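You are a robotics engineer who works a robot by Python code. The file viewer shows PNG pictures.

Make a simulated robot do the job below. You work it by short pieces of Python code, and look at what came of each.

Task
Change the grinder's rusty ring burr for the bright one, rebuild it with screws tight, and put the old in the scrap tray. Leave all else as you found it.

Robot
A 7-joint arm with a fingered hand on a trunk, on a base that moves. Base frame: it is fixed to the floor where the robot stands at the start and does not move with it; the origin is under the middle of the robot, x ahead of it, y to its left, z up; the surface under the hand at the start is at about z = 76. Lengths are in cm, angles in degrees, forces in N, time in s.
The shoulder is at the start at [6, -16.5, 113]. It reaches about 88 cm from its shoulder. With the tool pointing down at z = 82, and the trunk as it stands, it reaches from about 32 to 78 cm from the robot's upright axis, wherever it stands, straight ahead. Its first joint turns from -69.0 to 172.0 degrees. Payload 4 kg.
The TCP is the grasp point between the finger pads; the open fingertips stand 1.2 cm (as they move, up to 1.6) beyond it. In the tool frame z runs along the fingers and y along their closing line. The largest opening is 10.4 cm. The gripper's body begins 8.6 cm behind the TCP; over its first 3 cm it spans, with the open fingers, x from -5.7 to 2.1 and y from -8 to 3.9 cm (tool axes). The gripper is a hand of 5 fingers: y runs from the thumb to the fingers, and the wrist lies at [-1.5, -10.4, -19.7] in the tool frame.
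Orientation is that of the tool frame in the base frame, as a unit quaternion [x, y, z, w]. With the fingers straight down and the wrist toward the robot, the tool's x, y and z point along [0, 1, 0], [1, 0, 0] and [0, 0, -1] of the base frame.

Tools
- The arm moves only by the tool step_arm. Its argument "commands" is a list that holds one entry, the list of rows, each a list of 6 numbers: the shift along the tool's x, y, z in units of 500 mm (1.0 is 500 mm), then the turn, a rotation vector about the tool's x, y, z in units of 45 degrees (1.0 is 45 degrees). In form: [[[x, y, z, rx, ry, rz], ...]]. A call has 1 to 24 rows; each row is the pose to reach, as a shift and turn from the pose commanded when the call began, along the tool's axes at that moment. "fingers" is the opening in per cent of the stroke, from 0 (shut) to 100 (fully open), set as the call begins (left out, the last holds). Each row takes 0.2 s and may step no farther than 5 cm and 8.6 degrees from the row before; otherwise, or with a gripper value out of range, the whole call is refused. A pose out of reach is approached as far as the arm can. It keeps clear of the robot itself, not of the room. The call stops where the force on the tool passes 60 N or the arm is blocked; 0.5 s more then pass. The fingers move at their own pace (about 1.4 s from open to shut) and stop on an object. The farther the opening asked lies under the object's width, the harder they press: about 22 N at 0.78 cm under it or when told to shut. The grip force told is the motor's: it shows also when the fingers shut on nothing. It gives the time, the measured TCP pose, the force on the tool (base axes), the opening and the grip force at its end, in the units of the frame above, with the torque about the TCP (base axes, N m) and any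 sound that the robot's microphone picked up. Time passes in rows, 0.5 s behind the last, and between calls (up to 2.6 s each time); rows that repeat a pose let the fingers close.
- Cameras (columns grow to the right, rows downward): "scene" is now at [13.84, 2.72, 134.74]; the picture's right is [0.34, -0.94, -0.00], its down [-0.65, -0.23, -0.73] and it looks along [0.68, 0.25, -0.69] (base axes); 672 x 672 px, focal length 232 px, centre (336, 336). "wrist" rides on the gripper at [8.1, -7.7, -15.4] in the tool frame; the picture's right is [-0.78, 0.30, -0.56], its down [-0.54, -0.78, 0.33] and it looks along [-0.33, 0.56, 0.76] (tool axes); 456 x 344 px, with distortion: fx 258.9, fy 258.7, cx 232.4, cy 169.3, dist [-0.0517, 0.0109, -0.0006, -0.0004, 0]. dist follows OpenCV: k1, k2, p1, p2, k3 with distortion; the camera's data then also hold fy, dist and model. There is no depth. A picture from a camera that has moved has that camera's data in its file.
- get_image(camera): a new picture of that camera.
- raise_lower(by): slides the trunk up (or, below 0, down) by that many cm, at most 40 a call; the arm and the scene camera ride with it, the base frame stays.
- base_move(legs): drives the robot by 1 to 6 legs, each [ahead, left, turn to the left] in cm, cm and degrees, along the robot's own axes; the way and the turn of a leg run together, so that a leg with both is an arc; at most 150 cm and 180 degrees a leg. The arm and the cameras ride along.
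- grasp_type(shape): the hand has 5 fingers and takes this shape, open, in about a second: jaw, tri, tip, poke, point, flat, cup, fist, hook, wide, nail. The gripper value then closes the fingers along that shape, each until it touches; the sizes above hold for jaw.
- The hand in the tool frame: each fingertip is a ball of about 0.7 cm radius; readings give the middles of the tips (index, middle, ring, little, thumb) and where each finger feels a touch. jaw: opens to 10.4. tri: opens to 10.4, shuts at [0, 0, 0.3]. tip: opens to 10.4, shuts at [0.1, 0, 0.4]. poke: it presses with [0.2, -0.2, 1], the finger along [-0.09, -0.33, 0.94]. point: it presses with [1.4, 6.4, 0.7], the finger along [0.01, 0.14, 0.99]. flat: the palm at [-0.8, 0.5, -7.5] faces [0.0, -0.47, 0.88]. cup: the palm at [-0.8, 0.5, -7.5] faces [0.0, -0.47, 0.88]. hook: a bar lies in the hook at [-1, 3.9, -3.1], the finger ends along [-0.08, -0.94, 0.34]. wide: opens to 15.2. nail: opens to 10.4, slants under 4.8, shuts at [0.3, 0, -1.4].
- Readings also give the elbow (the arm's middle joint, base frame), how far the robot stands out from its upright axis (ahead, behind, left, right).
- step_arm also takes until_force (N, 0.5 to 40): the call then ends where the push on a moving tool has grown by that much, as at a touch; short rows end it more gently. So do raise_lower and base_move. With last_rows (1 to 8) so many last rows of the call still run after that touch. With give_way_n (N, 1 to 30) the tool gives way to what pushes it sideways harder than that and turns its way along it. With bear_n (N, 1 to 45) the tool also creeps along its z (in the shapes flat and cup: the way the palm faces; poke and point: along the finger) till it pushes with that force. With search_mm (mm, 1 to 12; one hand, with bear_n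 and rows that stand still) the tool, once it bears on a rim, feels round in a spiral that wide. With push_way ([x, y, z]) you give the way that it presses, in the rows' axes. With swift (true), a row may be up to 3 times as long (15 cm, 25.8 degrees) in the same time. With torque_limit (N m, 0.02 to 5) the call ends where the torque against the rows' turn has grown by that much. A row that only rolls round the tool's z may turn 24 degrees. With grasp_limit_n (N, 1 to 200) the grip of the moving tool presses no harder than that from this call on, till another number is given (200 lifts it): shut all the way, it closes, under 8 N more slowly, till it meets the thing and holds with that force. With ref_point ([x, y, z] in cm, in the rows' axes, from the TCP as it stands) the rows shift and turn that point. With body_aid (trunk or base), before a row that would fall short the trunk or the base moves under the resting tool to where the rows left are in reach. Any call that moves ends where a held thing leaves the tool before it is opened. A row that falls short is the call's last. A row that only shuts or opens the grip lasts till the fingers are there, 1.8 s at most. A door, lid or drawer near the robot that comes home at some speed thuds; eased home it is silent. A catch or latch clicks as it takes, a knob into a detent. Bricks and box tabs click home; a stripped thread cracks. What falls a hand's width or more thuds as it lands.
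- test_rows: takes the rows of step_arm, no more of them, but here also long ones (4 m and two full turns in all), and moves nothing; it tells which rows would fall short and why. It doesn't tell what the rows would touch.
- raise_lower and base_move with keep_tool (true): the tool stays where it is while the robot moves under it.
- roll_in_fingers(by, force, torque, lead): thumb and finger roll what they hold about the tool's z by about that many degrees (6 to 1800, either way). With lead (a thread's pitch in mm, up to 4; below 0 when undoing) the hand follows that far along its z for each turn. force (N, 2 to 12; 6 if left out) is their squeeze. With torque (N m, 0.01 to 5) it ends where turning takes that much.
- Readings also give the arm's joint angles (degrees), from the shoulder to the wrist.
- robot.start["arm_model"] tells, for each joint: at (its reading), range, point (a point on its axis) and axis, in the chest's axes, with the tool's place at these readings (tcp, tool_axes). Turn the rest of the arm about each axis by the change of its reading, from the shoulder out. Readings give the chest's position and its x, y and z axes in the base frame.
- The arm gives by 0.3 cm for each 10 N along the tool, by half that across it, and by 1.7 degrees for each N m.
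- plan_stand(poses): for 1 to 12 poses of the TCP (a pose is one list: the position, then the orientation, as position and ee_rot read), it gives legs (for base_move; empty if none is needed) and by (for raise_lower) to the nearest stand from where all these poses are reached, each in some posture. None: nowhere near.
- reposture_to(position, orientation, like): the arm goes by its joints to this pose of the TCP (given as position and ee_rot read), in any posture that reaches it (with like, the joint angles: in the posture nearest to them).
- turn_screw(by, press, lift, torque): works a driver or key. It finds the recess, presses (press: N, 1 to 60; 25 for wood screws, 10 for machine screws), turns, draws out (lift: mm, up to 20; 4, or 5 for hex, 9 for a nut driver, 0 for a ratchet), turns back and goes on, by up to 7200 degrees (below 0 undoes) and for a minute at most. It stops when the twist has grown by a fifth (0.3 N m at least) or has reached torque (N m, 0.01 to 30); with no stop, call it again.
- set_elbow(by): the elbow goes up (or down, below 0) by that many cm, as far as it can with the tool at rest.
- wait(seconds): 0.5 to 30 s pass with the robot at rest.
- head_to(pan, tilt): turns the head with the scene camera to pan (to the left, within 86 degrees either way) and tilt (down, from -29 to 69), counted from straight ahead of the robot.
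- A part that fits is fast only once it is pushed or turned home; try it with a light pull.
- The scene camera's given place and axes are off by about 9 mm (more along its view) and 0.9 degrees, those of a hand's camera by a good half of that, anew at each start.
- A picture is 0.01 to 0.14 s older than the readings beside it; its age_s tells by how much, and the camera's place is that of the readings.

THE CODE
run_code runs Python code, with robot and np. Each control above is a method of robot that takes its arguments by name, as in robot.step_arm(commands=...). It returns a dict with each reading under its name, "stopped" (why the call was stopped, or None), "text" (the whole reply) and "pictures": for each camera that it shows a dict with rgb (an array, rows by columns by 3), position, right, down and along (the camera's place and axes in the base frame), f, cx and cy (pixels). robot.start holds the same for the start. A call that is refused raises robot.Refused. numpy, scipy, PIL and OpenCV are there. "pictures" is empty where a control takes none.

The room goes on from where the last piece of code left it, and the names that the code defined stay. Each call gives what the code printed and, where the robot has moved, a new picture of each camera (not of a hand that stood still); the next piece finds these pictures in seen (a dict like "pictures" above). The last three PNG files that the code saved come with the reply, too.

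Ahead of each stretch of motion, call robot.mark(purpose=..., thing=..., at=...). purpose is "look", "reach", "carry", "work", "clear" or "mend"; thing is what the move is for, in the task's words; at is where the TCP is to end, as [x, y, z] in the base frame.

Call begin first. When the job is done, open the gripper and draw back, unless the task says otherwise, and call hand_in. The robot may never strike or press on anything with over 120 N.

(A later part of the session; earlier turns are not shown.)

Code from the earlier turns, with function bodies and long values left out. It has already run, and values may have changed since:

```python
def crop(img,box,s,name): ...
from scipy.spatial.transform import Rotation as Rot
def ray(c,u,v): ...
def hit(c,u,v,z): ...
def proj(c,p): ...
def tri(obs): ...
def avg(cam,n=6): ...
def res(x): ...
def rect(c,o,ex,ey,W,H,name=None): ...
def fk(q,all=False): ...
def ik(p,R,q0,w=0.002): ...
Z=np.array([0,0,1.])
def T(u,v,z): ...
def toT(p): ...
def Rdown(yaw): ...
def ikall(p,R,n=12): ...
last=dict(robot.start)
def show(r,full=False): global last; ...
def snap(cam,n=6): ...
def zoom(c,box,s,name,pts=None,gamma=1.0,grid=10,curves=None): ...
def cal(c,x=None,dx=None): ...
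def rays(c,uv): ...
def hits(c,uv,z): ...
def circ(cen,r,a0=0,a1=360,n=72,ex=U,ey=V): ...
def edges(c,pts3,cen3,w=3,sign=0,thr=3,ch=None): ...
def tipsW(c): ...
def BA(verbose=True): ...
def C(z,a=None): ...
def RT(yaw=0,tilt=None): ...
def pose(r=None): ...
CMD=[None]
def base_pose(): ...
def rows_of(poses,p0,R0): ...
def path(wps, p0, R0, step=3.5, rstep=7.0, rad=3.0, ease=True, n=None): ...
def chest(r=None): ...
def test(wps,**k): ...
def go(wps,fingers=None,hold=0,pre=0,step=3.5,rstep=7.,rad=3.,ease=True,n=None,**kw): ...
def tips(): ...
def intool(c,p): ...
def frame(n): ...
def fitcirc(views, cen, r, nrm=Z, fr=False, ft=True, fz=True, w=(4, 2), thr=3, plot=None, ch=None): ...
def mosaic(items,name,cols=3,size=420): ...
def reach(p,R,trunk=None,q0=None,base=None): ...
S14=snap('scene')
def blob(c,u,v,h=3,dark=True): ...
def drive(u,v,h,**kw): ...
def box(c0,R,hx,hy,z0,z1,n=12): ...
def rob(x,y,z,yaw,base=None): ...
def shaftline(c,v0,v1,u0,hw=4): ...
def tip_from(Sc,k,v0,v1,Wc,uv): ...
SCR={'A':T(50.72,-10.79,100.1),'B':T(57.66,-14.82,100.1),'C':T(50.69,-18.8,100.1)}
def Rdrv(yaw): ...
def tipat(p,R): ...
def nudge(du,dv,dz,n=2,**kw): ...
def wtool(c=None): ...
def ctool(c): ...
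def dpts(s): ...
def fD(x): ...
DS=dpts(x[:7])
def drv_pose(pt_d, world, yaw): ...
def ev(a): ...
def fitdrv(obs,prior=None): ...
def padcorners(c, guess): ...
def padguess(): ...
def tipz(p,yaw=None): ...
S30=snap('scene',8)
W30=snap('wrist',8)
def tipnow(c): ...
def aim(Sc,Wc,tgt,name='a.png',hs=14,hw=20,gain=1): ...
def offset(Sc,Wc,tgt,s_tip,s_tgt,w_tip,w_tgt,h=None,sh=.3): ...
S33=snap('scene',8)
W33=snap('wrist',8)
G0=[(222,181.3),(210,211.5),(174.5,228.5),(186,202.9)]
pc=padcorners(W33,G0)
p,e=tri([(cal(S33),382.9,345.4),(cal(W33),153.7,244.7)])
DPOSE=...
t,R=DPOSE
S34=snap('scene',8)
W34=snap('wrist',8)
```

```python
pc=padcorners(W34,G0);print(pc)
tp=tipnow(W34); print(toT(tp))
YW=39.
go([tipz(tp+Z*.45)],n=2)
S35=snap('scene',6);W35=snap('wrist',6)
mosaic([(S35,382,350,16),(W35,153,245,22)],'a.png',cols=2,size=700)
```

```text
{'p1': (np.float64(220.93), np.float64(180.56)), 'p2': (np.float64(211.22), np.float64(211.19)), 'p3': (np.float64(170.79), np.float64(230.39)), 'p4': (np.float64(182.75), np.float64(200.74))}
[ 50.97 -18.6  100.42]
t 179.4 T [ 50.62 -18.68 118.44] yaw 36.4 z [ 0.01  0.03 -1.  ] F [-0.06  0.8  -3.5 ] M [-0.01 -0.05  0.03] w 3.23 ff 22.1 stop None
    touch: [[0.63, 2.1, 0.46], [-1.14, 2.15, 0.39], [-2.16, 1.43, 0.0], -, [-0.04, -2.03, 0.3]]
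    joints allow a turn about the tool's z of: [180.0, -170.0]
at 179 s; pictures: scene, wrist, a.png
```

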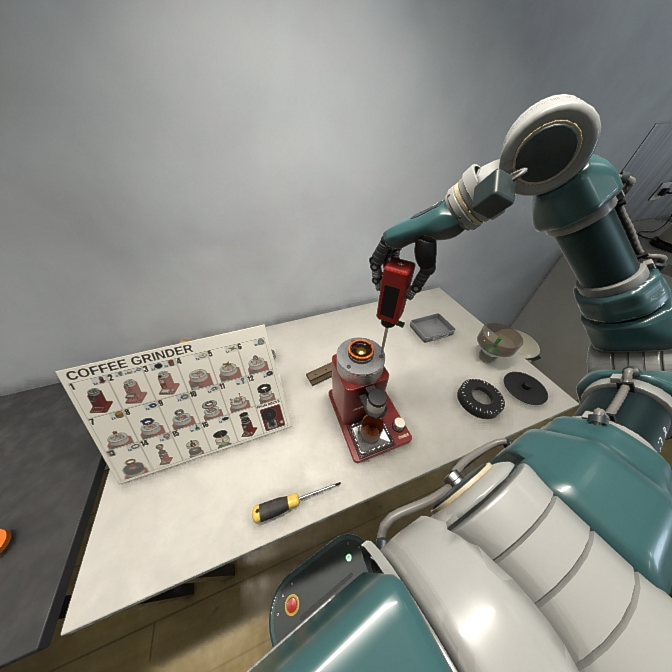

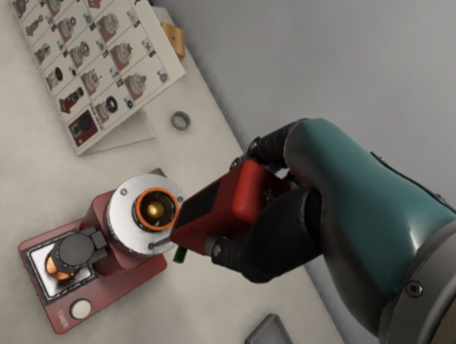

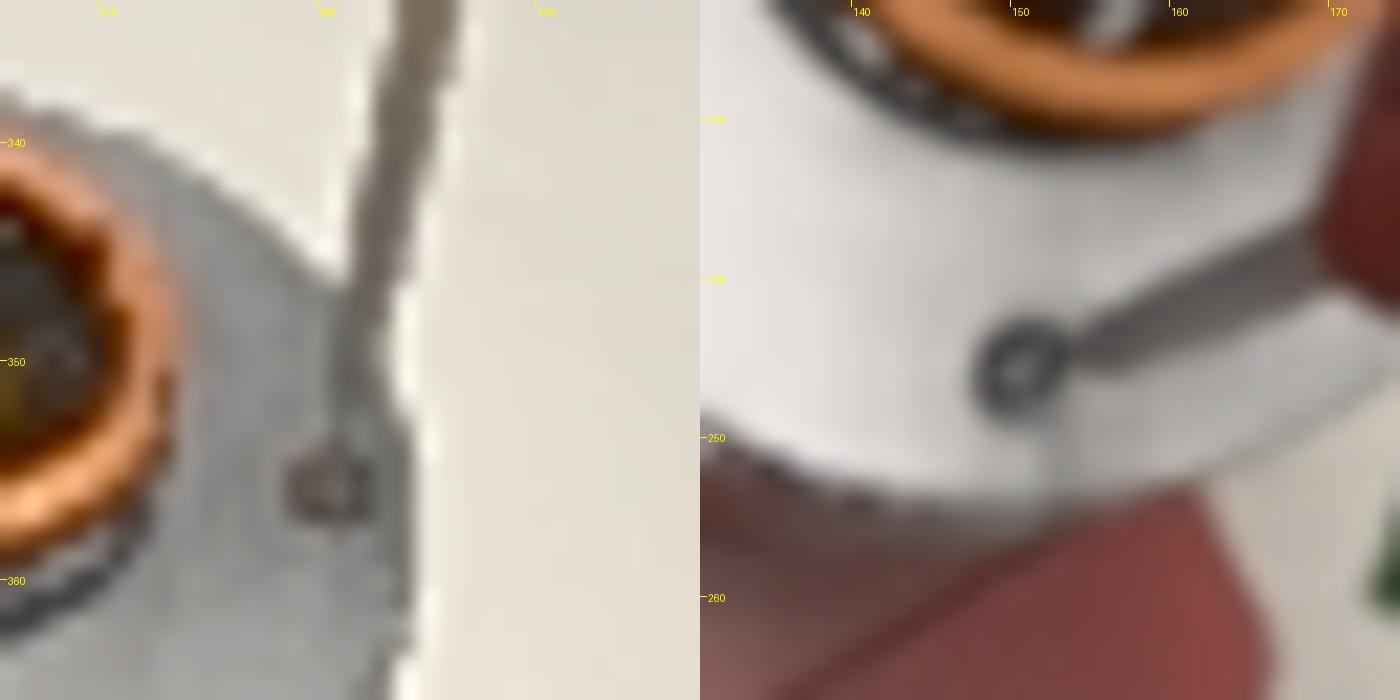

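```python
x=offset(S35,W35,SCR['C'],(381.1,353.3),(380.7,355.5),(153.6,244.7),(150.9,245.6),.45,sh=.15)
nudge(-x[0],-x[1],0,n=1)
r=show(robot.turn_screw(by=-360,press=6,lift=20)); CMD[0]=None
S36=snap('scene',8);W36=snap('wrist',8)
mosaic([(S36,382,350,16),(W36,153,245,22)],'a.png',cols=2,size=700)
```

```text
tip - target [ 0.19 -0.07  0.51] res [-0.6  0.2  0.1  0.3  0.4]
t 180.0 T [ 50.52 -18.84 118.51] yaw 36.1 z [ 0.01  0.04 -1.  ] F [-0.28  0.35 -3.2 ] M [-0.    0.02 -0.03] w 3.23 ff 22.5 stop None
    touch: [[0.5, 2.16, 0.38], [-1.06, 2.23, 0.45], [-2.14, 1.5, 0.03], -, [0.07, -2.03, 0.24]]
    joints allow a turn about the tool's z of: [180.0, -170.0]
t 271.5 T [ 50.44 -19.37 118.18] yaw -29.7 z [ 0.05  0.04 -1.  ] F [ 0.57  0.5  -3.9 ] M [ 0.07 -0.07 -0.02] w 3.22 ff 22.2 stop the bit has found no recess
    touch: [[0.56, 2.11, 0.37], [-1.09, 2.19, 0.52], [-2.11, 1.55, 0.02], -, [0.06, -2.03, 0.26]]
    turned: 0.0
    stopped: the bit has found no recess
at 272 s; pictures: scene, wrist, a.png
```

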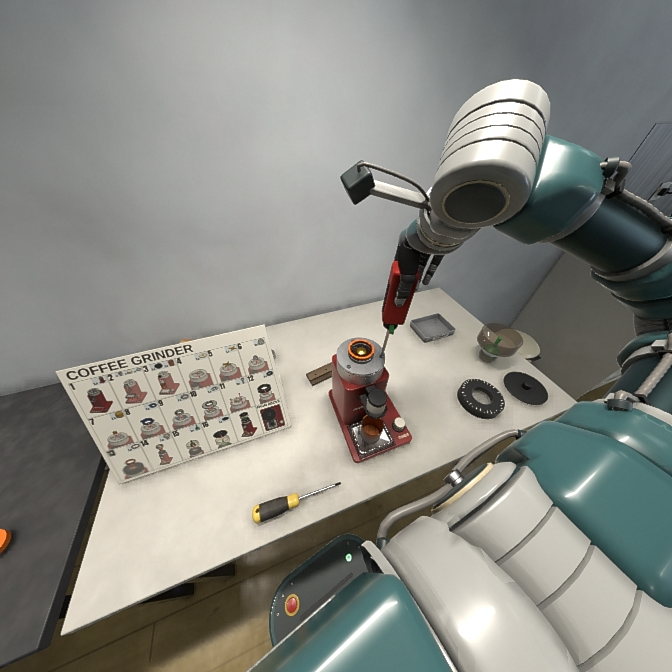

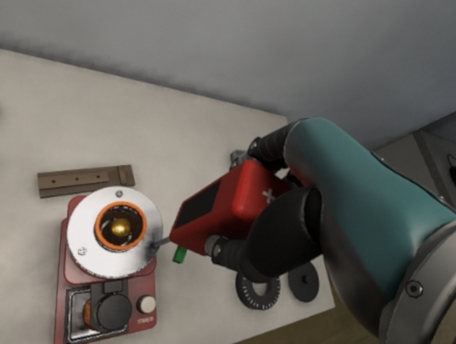

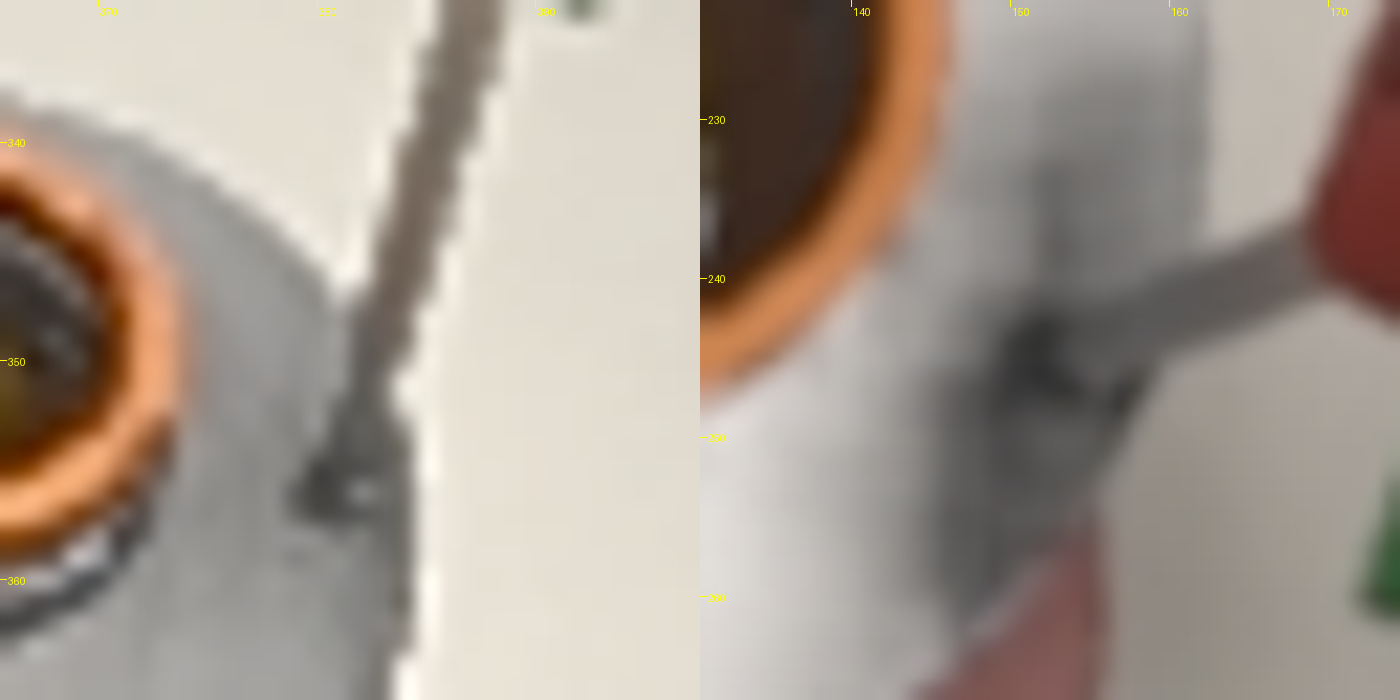

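```python
robot.mark(purpose='reach',thing='left plate screw',at=(SCR['A']+Z*18.4).tolist())
tp=tipnow(W36); YW=20.
go([tipz(tp+Z*2.2,-25),tipz(T(49,-14.8,103),0),tipz(SCR['A']+Z*2.4,17),tipz(SCR['A']+Z*1.5)],step=2,rad=1); tips()
S37=snap('scene',8);W37=snap('wrist',8)
aim(S37,W37,SCR['A'])
q=proj(cal(W37),SCR['C']); mosaic([(S37,381,356,8),(S14,320,325,8),(W37,q[0],q[1],10)],'b.png',cols=3,size=450)
```

```text
t 273.8 T [ 50.39 -10.69 119.12] yaw 17.7 z [ 0.02  0.03 -1.  ] F [ 0.05 -0.13 -2.4 ] M [-0.    0.02  0.  ] w 3.22 ff 22.1 stop None
    touch: [[0.57, 2.06, 0.42], [-1.1, 2.18, 0.43], [-2.16, 1.44, 0.01], -, [-0.01, -2.02, 0.33]]
    joints allow a turn about the tool's z of: [140.0, -200.0]
tips [[0.58, 2.62, 0.4], [-1.04, 2.68, 0.5], [-2.68, 1.36, -0.1], [-4.21, 1.99, -1.17], [-0.03, -2.47, 0.33]] q [-2.4, 101.1, 42.2, 132.1, 100.3, -81.3, 43.6] elbow [ 25.53 -41.19 126.83] trunkz 119.09
tip [ 50.58 -10.76 101.42] target [ 50.72 -10.79 100.1 ]
[[348.4, 362.6], [348.0, 365.8]]
[[154.1, 244.7], [150.0, 245.7]]
at 274 s; pictures: scene, wrist, a.png, b.png
```

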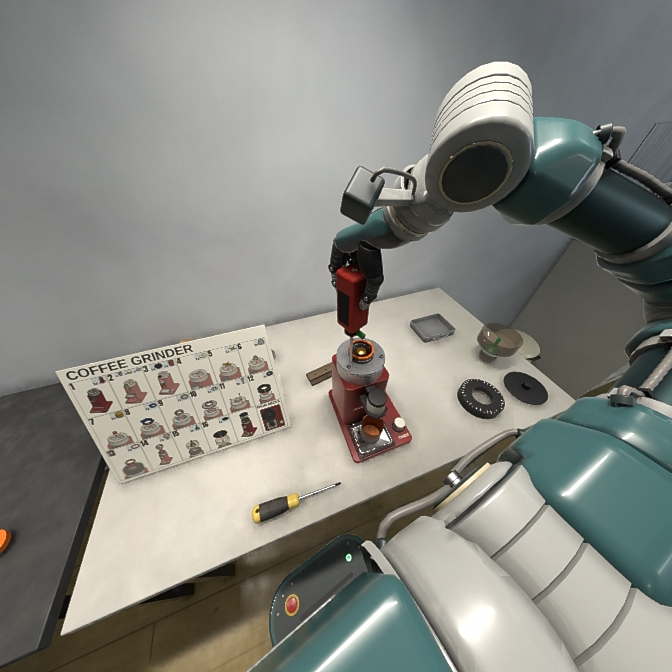

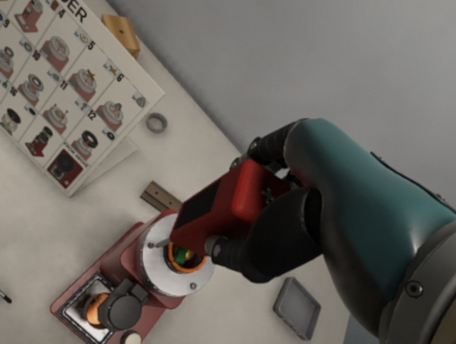

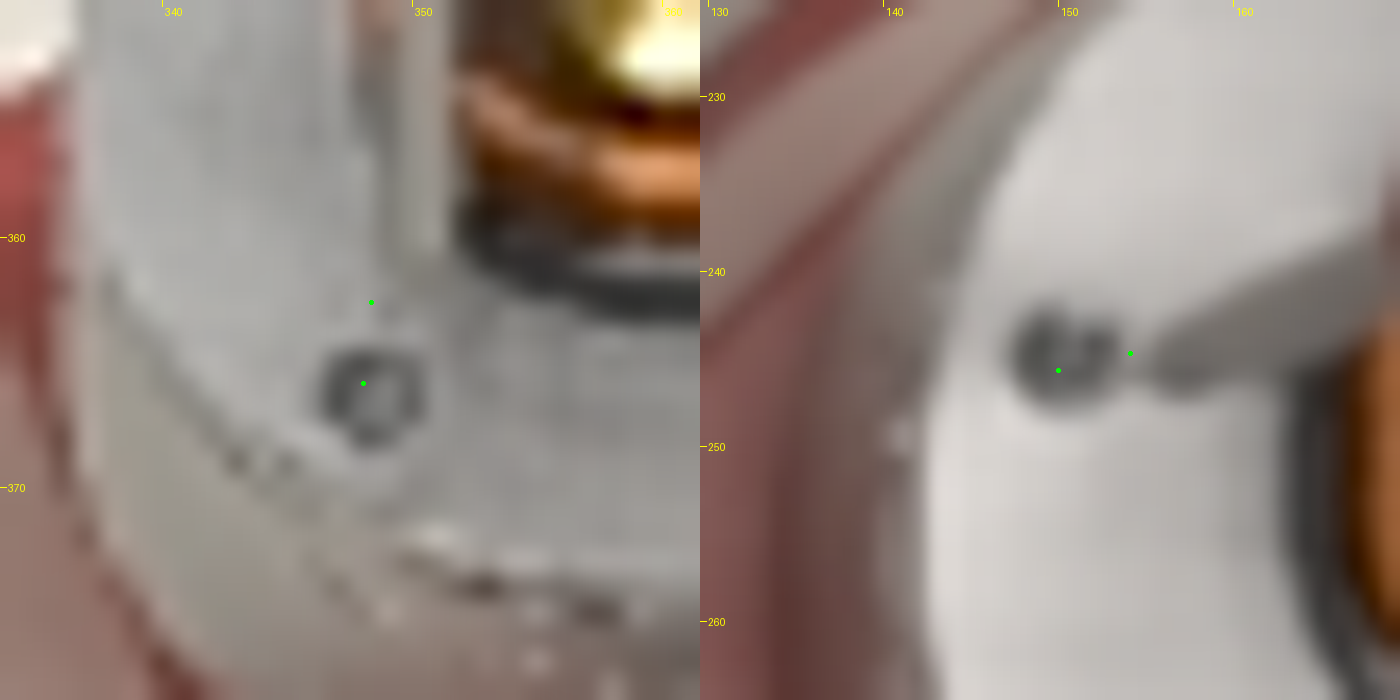

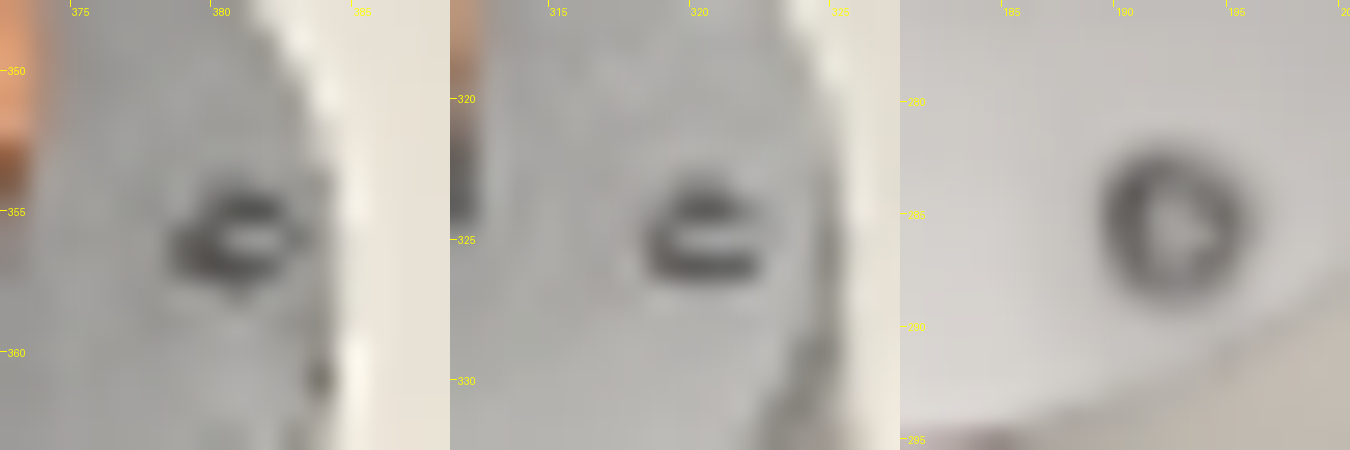

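```python
def settip(Wc,uv,dz=0.):
    # move the driver about its grip so that its tip lies on the wrist camera's ray
    global DPOSE
    t,R=DPOSE; tip=t+R@np.array(DS['t']); c=wtool(); d=ray(c,*uv); z=tip[2]+dz; new=c['position']+d*(z-c['position'][2])/d[2]
    g=t+R@np.array([0,0,-t[2]+.35]); a=(tip-g)/np.linalg.norm(tip-g); b=(new-g)/np.linalg.norm(new-g)
    R2=Rot.from_rotvec(np.cross(a,b)).as_matrix()@R; DPOSE=(new-R2@np.array(DS['t']),R2); print('tip in hand',new)
settip(W37,(155.1,245.7))
x=offset(S37,W37,SCR['A'],(349.9,362.3),(348.4,366.2),(155.1,245.7),(150.4,244.9),1.35,sh=.2)
nudge(-x[0],-x[1],0.6-x[2],n=2)
S38=snap('scene',8);W38=snap('wrist',8)
aim(S38,W38,SCR['A'])
```

```text
tip in hand [-0.65 -0.36 17.69]
tip - target [-0.05 -0.33  1.33] res [ 0.4 -0.1 -0.2 -0.2 -0.1]
t 274.5 T [ 50.58 -10.45 118.6 ] yaw 17.4 z [ 0.02  0.03 -1.  ] F [-0.2   0.98 -3.1 ] M [-0.02 -0.02  0.  ] w 3.22 ff 22.2 stop None
    touch: [[0.59, 2.07, 0.44], [-1.14, 2.27, 0.47], [-2.14, 1.48, 0.0], -, [0.04, -1.97, 0.25]]
    joints allow a turn about the tool's z of: [140.0, -200.0]
tip [ 50.78 -10.73 100.9 ] target [ 50.72 -10.79 100.1 ]
[[347.9, 363.4], [348.2, 365.8]]
[[155.1, 245.7], [152.9, 246.3]]
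at 275 s; pictures: scene, wrist, a.png
```

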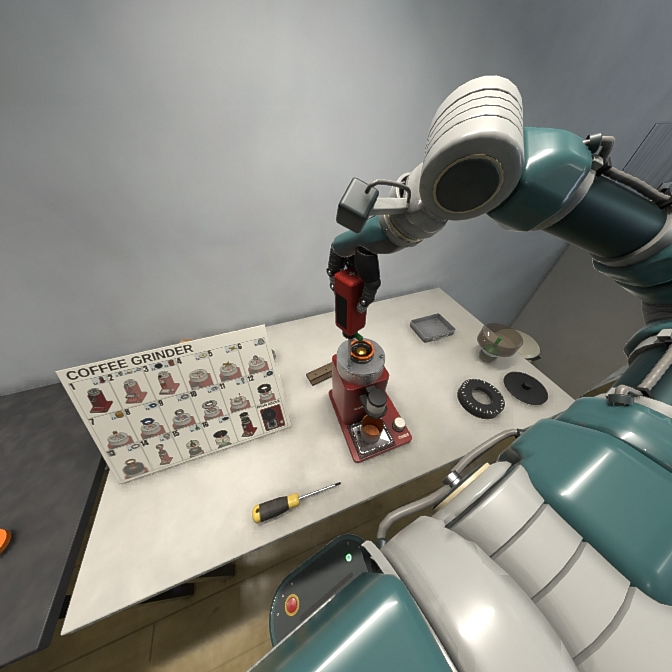

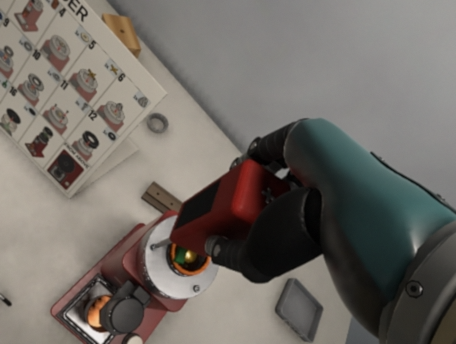

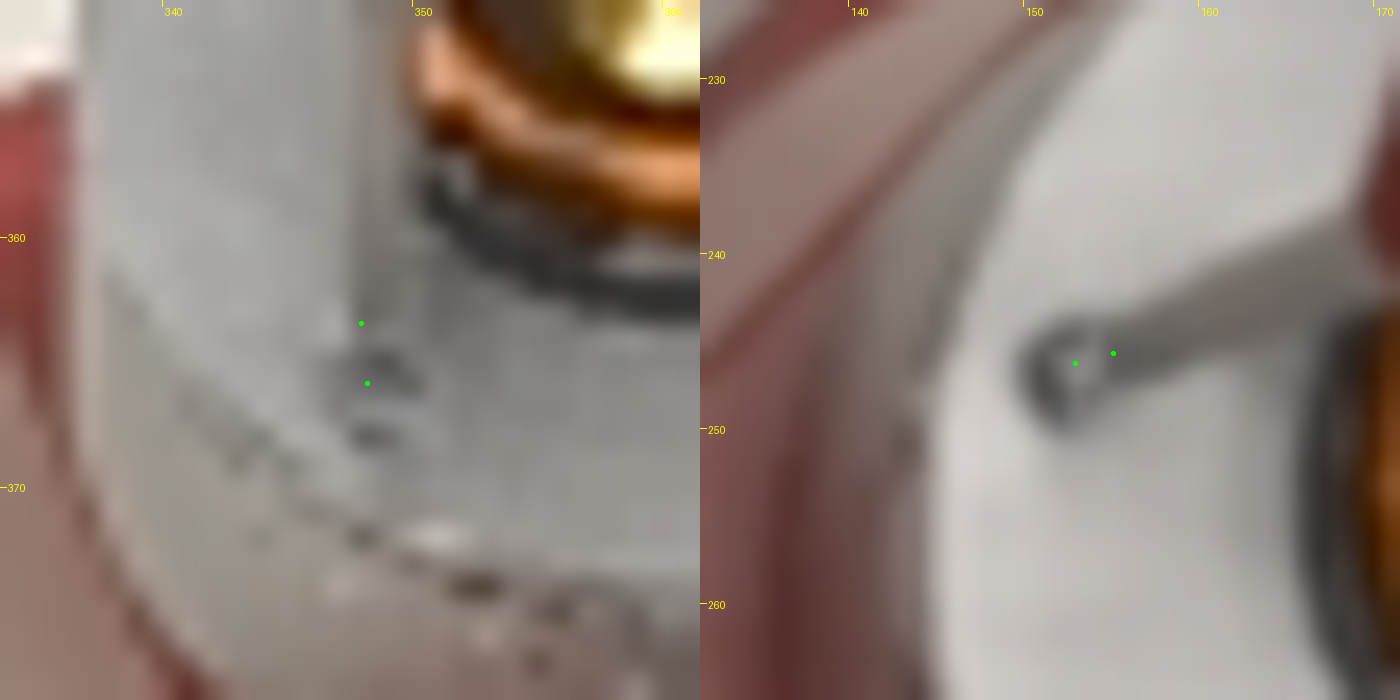

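```python
robot.mark(purpose='work',thing='left plate screw',at=list(last['position']))
r=show(robot.turn_screw(by=-7200,press=15,lift=10)); CMD[0]=None
S39=snap('scene',8);W39=snap('wrist',8)
aim(S39,W39,SCR['A'])
```

```text
t 296.3 T [ 50.44 -11.21 117.78] yaw 17.3 z [ 0.03  0.07 -1.  ] F [-0.76 -0.2  -4.4 ] M [0.02 0.13 0.05] w 3.32 ff 21.8 stop it comes no further out
    touch: [[0.54, 2.3, 0.41], [-1.02, 1.98, 0.5], [-2.17, 1.5, 0.03], -, [0.49, -1.98, 0.19]]
    turned: 0.0
    stopped: it comes no further out
tip [ 50.88 -10.63 100.09] target [ 50.72 -10.79 100.1 ]
[[347.2, 365.5], [348.1, 365.8]]
[[155.1, 245.7], [154.4, 248.0]]
at 296 s; pictures: scene, wrist, a.png
```

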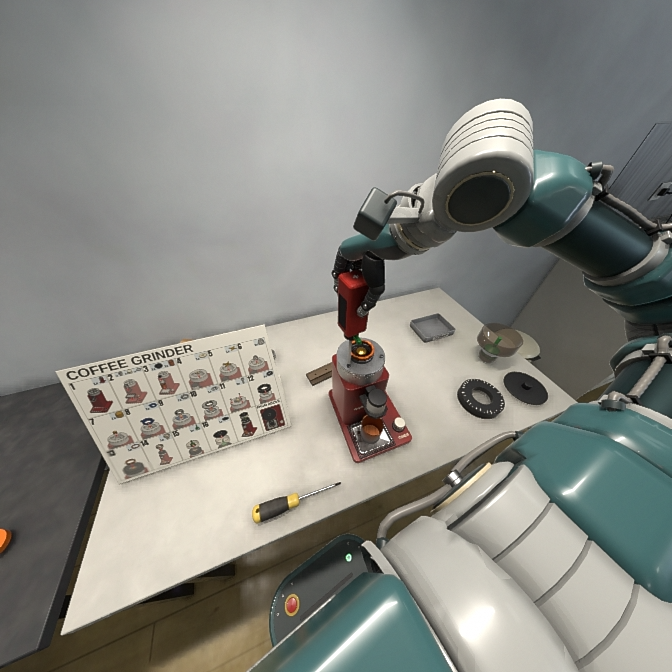

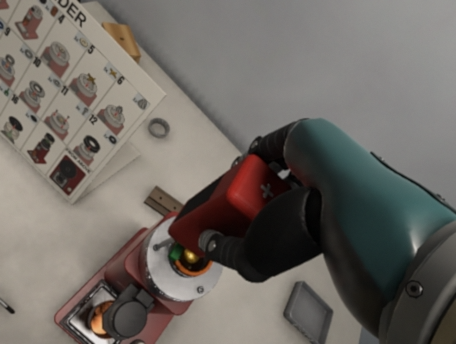

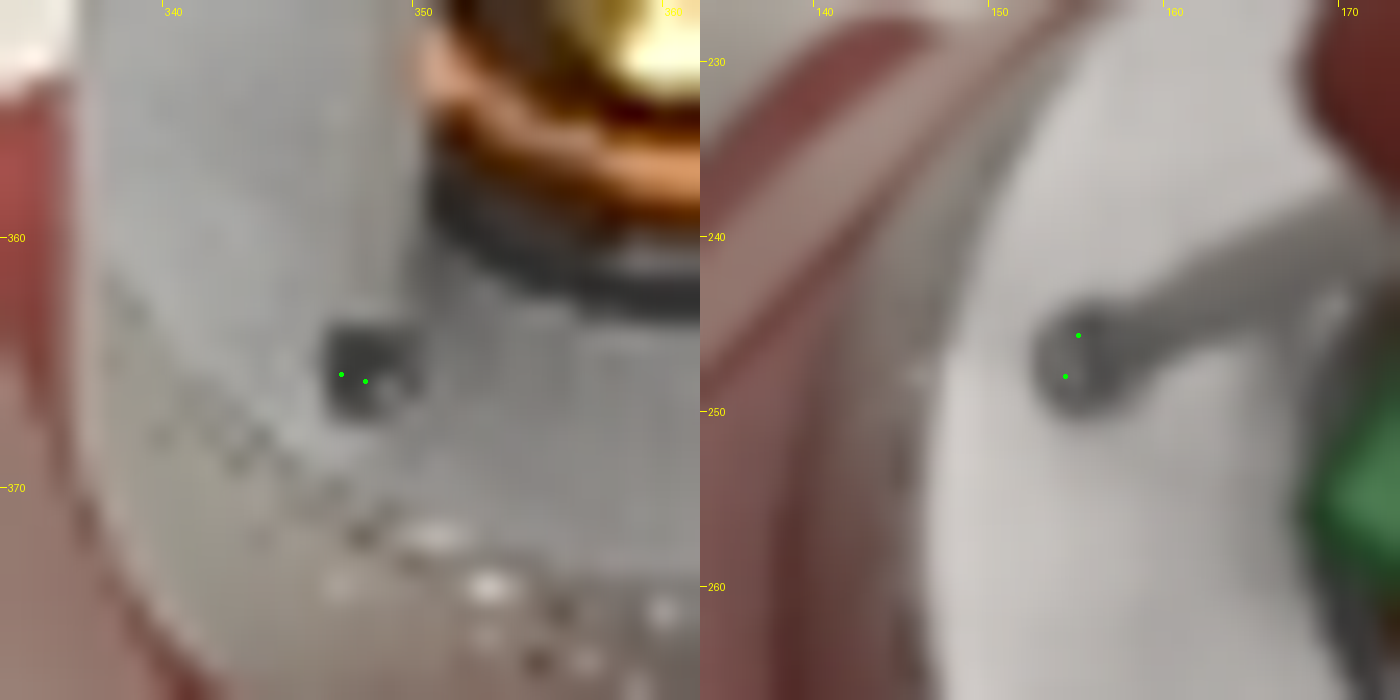

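```python
p,R=pose()
go([(p+T(-.08,0,.1),R),(p+T(-.08,0,.55),R)],n=4,ease=False,rad=.01); tips()
S40=snap('scene',8);W40=snap('wrist',8)
mosaic([(S39,348,364,9),(S40,348,364,9),(W39,156,246,12),(W40,156,246,12)],'a.png',cols=2,size=500)
```

```text
t 297.4 T [ 50.39 -11.12 118.46] yaw 17.3 z [ 0.04  0.07 -1.  ] F [-0.09 -0.18 -3.3 ] M [-0.01  0.03  0.03] w 3.3 ff 22.2 stop None
    touch: [[0.6, 2.36, 0.42], [-1.0, 2.03, 0.44], [-2.21, 1.56, -0.01], -, [0.58, -1.92, 0.2]]
    joints allow a turn about the tool's z of: [140.0, -200.0]
tips [[0.58, 2.73, 0.37], [-1.12, 2.5, 0.41], [-2.81, 1.68, -0.01], [-4.18, 2.01, -1.21], [0.48, -2.4, 0.18]] q [-0.4, 96.3, 40.6, 133.7, 98.1, -81.7, 43.6] elbow [ 25.25 -41.63 124.09] trunkz 119.09
at 297 s; pictures: scene, wrist, a.png
```

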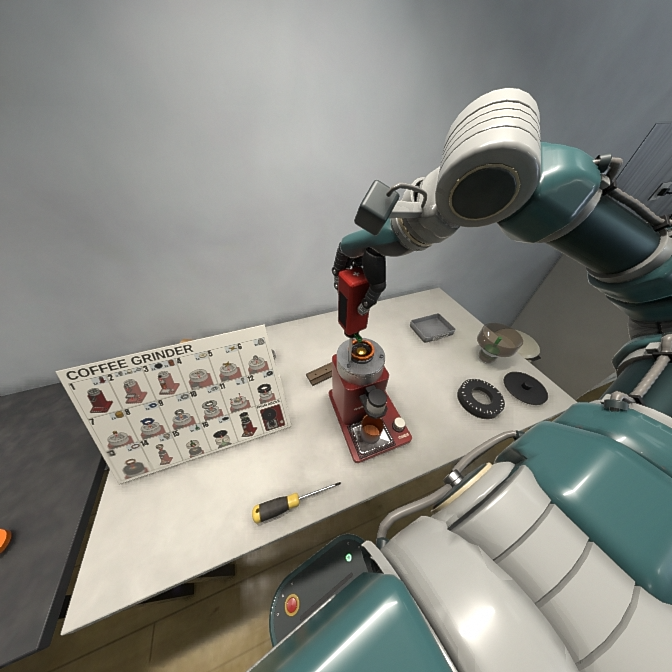

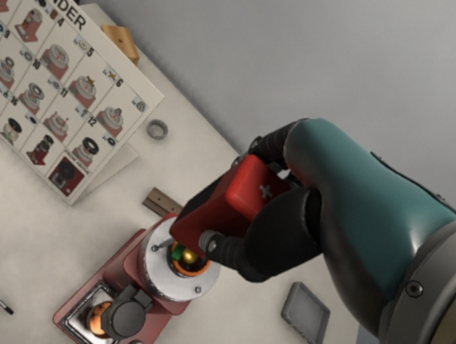

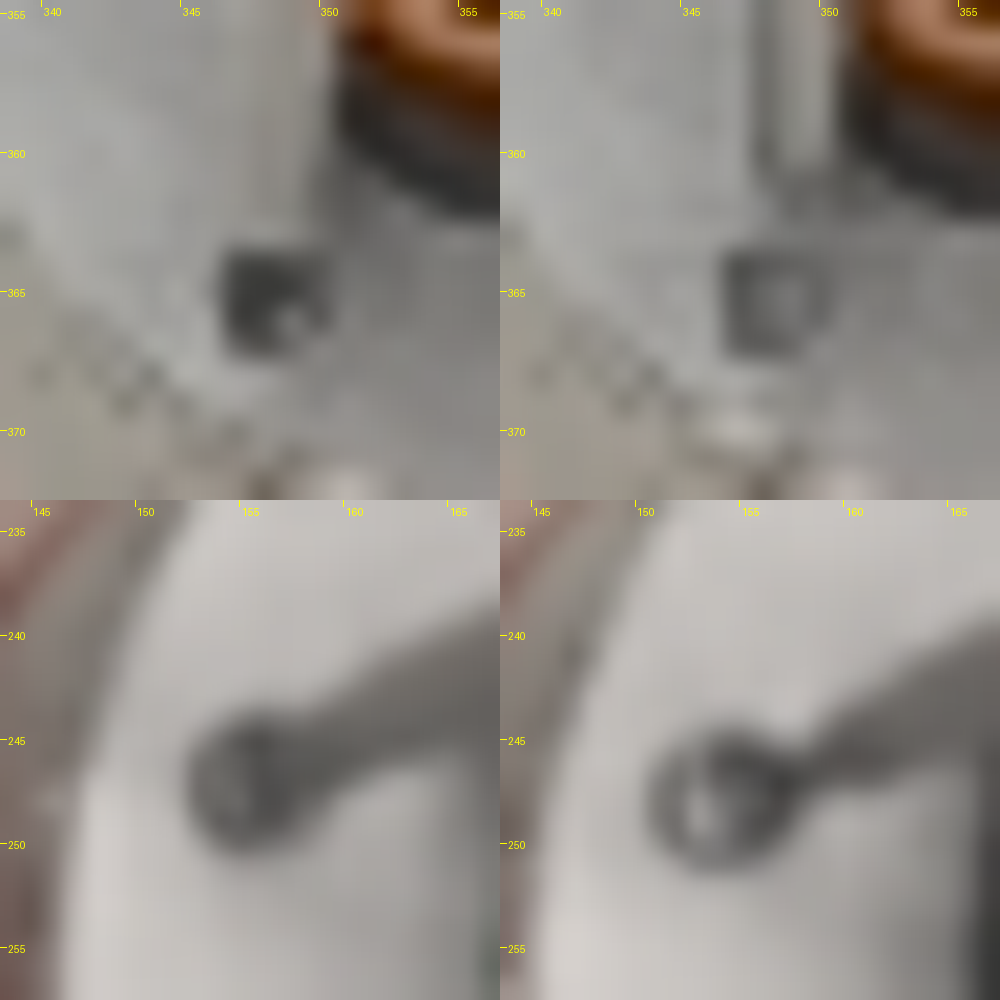

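```python
robot.mark(purpose='reach',thing='rear plate screw',at=(SCR['B']+Z*18.4).tolist())
settip(W40,(157.6,246.6))
t,R=DPOSE; R=R@Rot.from_euler('z',16,degrees=True).as_matrix(); DPOSE=(t,R)
tp=tipnow(W40); YW=12.
go([tipz(tp+Z*2.3,4),tipz(T(55.5,-10.8,103.2),8),tipz(SCR['B']+Z*2.8),tipz(SCR['B']+Z*1.5)],step=2,rad=.8); tips()
S41=snap('scene',8);W41=snap('wrist',8)
mosaic([(W41,215,215,70),(S41,355,290,60)],'a.png',cols=2,size=780)
aim(S41,W41,SCR['B'],'b.png')
```

```text
tip in hand [-1.   -0.33 17.69]
t 299.7 T [ 57.41 -14.77 119.52] yaw 25.3 z [ 0.01  0.05 -1.  ] F [ 0.1  -0.49 -3.  ] M [-0.02 -0.   -0.02] w 3.3 ff 22.1 stop None
    touch: [[0.56, 2.29, 0.44], [-0.96, 1.98, 0.39], [-2.17, 1.52, -0.01], -, [0.39, -2.06, 0.19]]
    joints allow a turn about the tool's z of: [160.0, -160.0]
tips [[0.58, 2.73, 0.37], [-1.12, 2.5, 0.41], [-2.84, 1.7, 0.02], [-4.3, 2.0, -1.24], [0.67, -2.45, 0.14]] q [-7.2, 101.2, 37.8, 116.5, 103.4, -73.8, 21.0] elbow [ 26.32 -40.9  126.57] trunkz 119.09
tip [ 57.72 -14.89 101.8 ] target [ 57.66 -14.82 100.1 ]
[[353.2, 334.7], [352.7, 339.9]]
[[157.6, 246.6], [152.9, 248.0]]
at 300 s; pictures: scene, wrist, a.png, b.png
```

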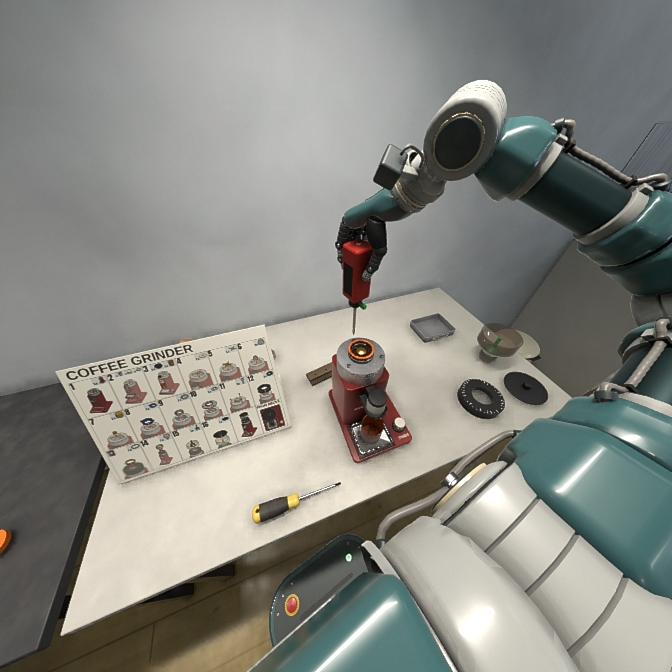

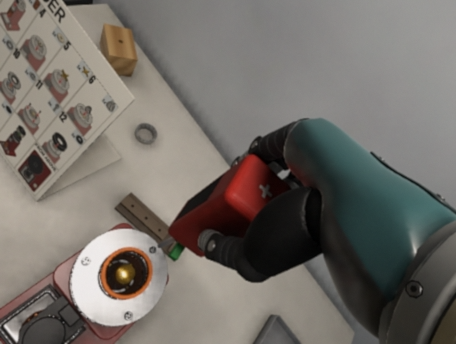

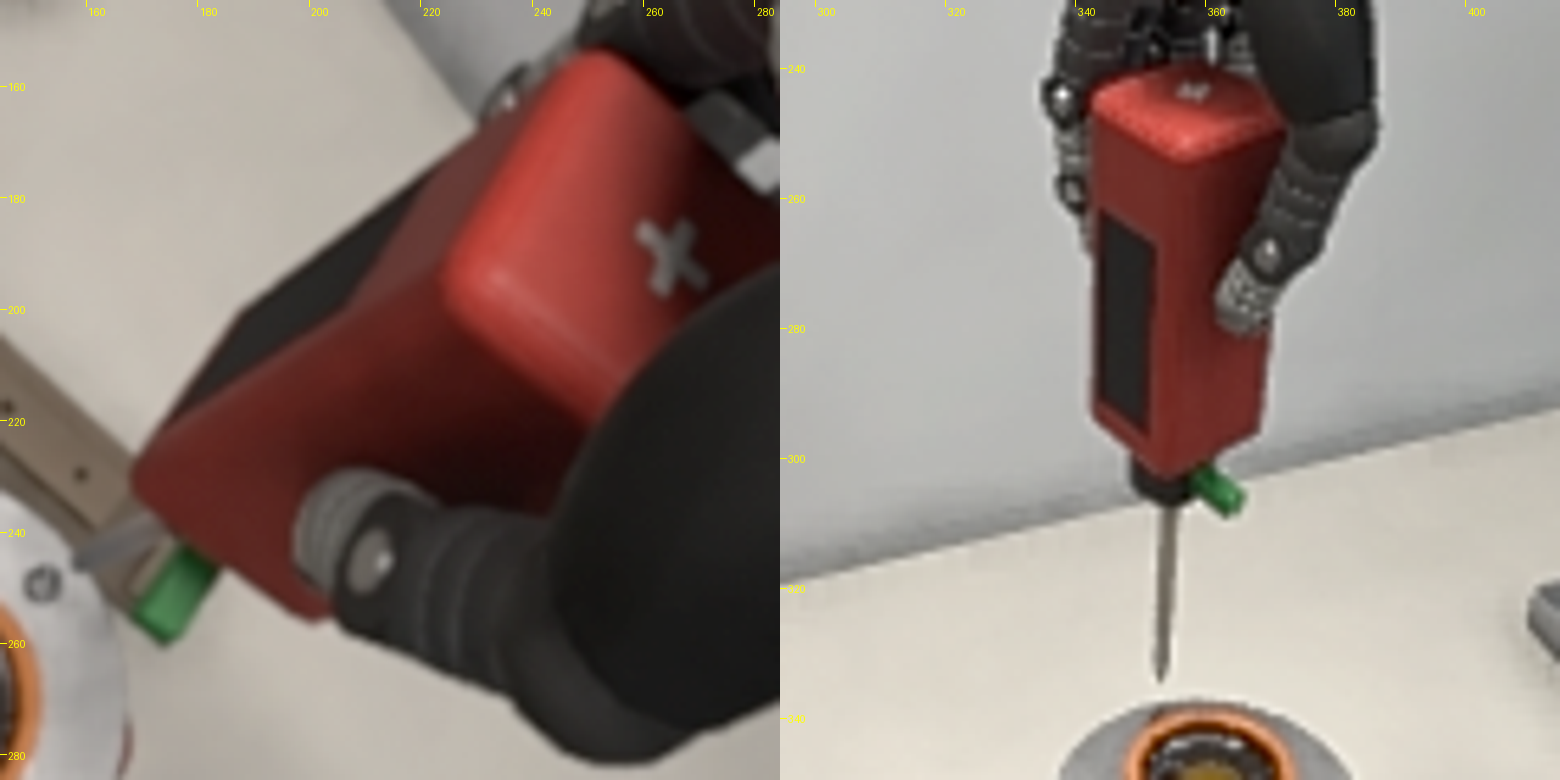

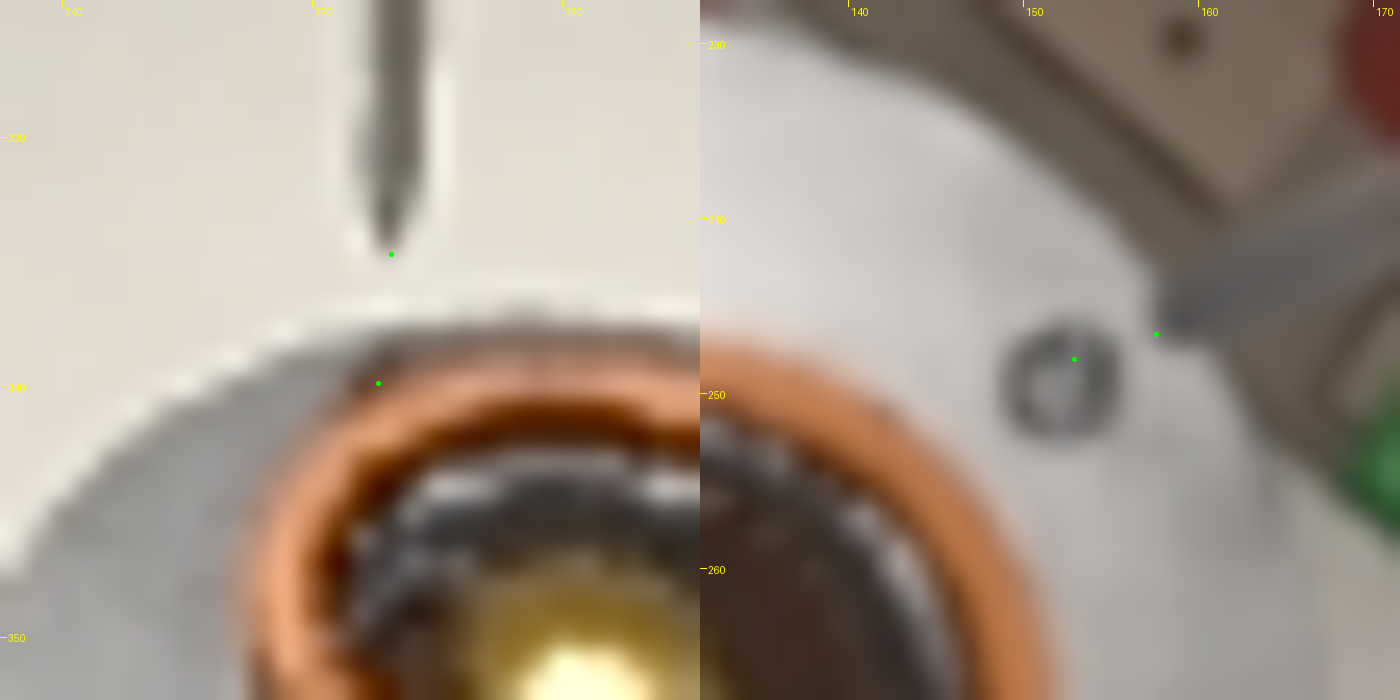

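```python
DPOSE=fitdrv([(W41,{'p2':(207,199),'p3':(174.5,222),'p4':(188,201),'t':(157.6,246.2),'x':(265.3,190.6)},.7),(S41,{'t':(353.1,334.6),'p1':(343.6,261.5),'p2':(352.3,267.5),'p3':(351,296),'p4':(343.6,290.5),'x':(358.2,243.6)},.8)])
t,R=DPOSE; print('driver axis',toT(W41['R']@R[:,2]))
x=offset(S41,W41,SCR['B'],(353.1,334.6),(353.2,340),(157.6,246.2),(152.3,249.3),1.65,sh=.2)
p,Rc=base_pose(); tp=p+Rc@(t+R@np.array(DS['t']))
go([tipz(tp+T(-x[0],-x[1],.6-x[2]),12)],n=2)
S42=snap('scene',8);W42=snap('wrist',8)
aim(S42,W42,SCR['B'])
```

```text
driver top [ 0.32  0.5  -4.42] rot [ 1.91 -3.51  9.95] tip [-0.96 -0.35 17.61] rms 0.83
driver axis [-0.   -0.02 -1.  ]
tip - target [ 0.27 -0.    1.64] res [-0.  -0.1 -0.   0.  -0. ]
t 300.5 T [ 57.06 -15.   118.33] yaw 21.9 z [ 0.02  0.07 -1.  ] F [ 0.23 -0.44 -4.  ] M [-0.    0.01 -0.03] w 3.3 ff 22.3 stop None
    touch: [[0.55, 2.32, 0.36], [-1.03, 2.03, 0.36], [-2.24, 1.44, 0.02], -, [0.46, -2.06, 0.14]]
    joints allow a turn about the tool's z of: [160.0, -180.0]
tip [ 57.41 -14.81 100.7 ] target [ 57.66 -14.82 100.1 ]
[[353.1, 338.9], [352.6, 339.9]]
[[157.5, 246.6], [157.8, 246.5]]
at 301 s; pictures: scene, wrist, a.png
```

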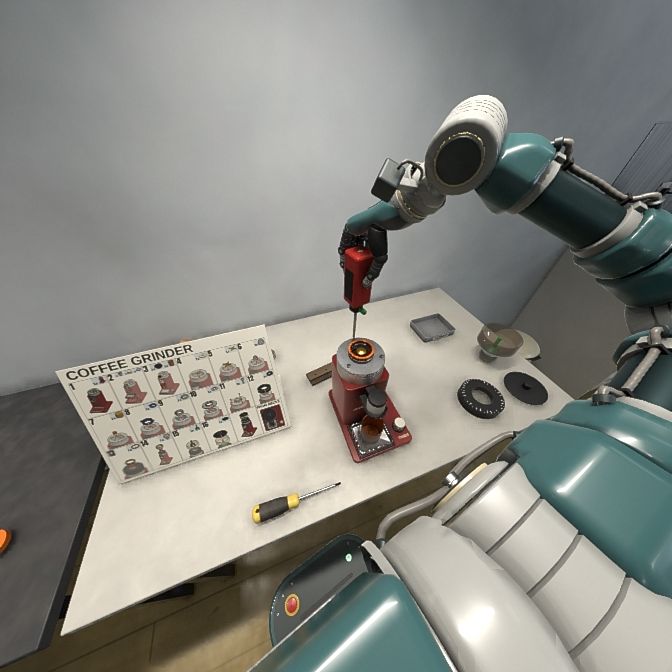

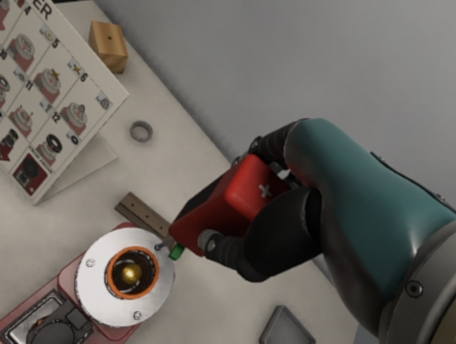

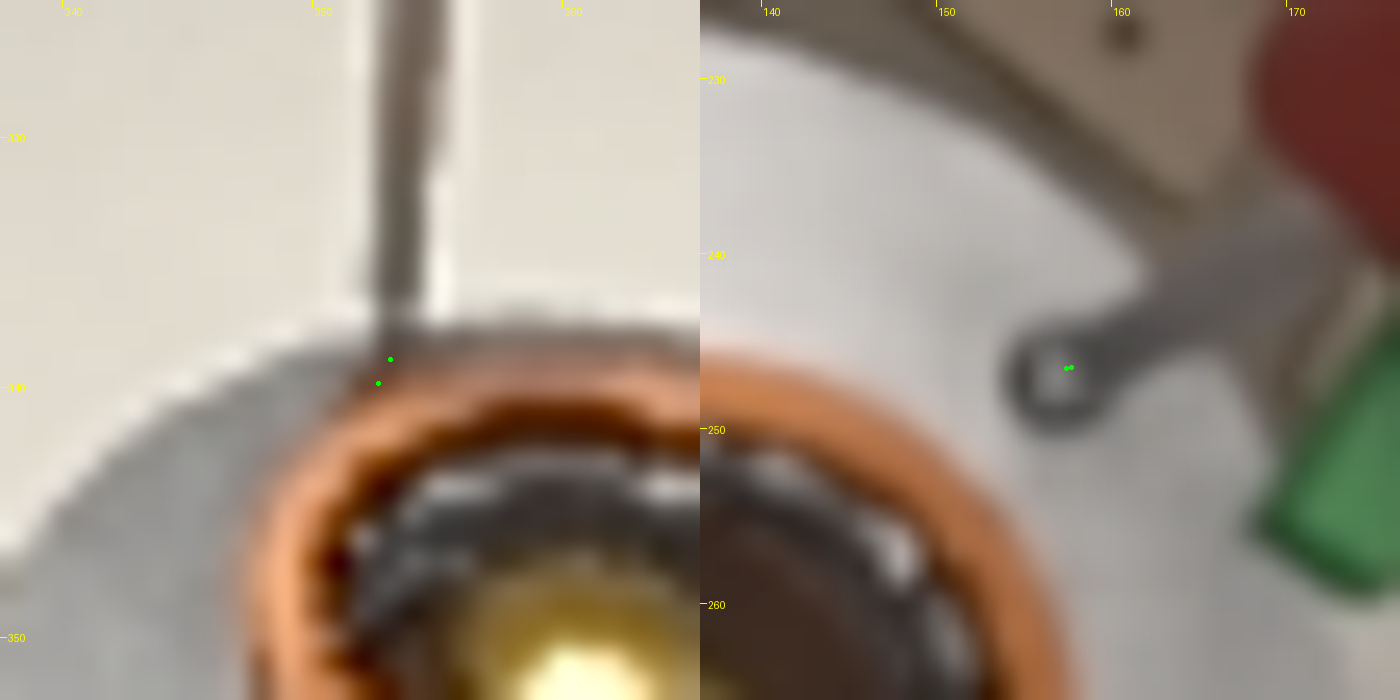

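```python
robot.mark(purpose='work',thing='rear plate screw',at=list(last['position']))
r=show(robot.turn_screw(by=-7200,press=13,lift=10)); CMD[0]=None
S43=snap('scene',8);W43=snap('wrist',8)
aim(S43,W43,SCR['B'])
```

```text
t 324.0 T [ 57.49 -16.09 117.78] yaw 21.7 z [-0.    0.14 -0.99] F [-0.14  0.18 -3.9 ] M [-0.01  0.05  0.  ] w 3.28 ff 22.1 stop it comes no further out
    touch: [[0.63, 2.23, 0.36], [-1.08, 2.03, 0.36], [-2.25, 1.6, 0.03], -, [0.32, -2.15, 0.28]]
    turned: 0.0
    stopped: it comes no further out
tip [ 57.52 -14.69 100.2 ] target [ 57.66 -14.82 100.1 ]
[[352.4, 340.1], [352.7, 339.9]]
[[157.5, 246.6], [157.4, 248.0]]
at 324 s; pictures: scene, wrist, a.png
```

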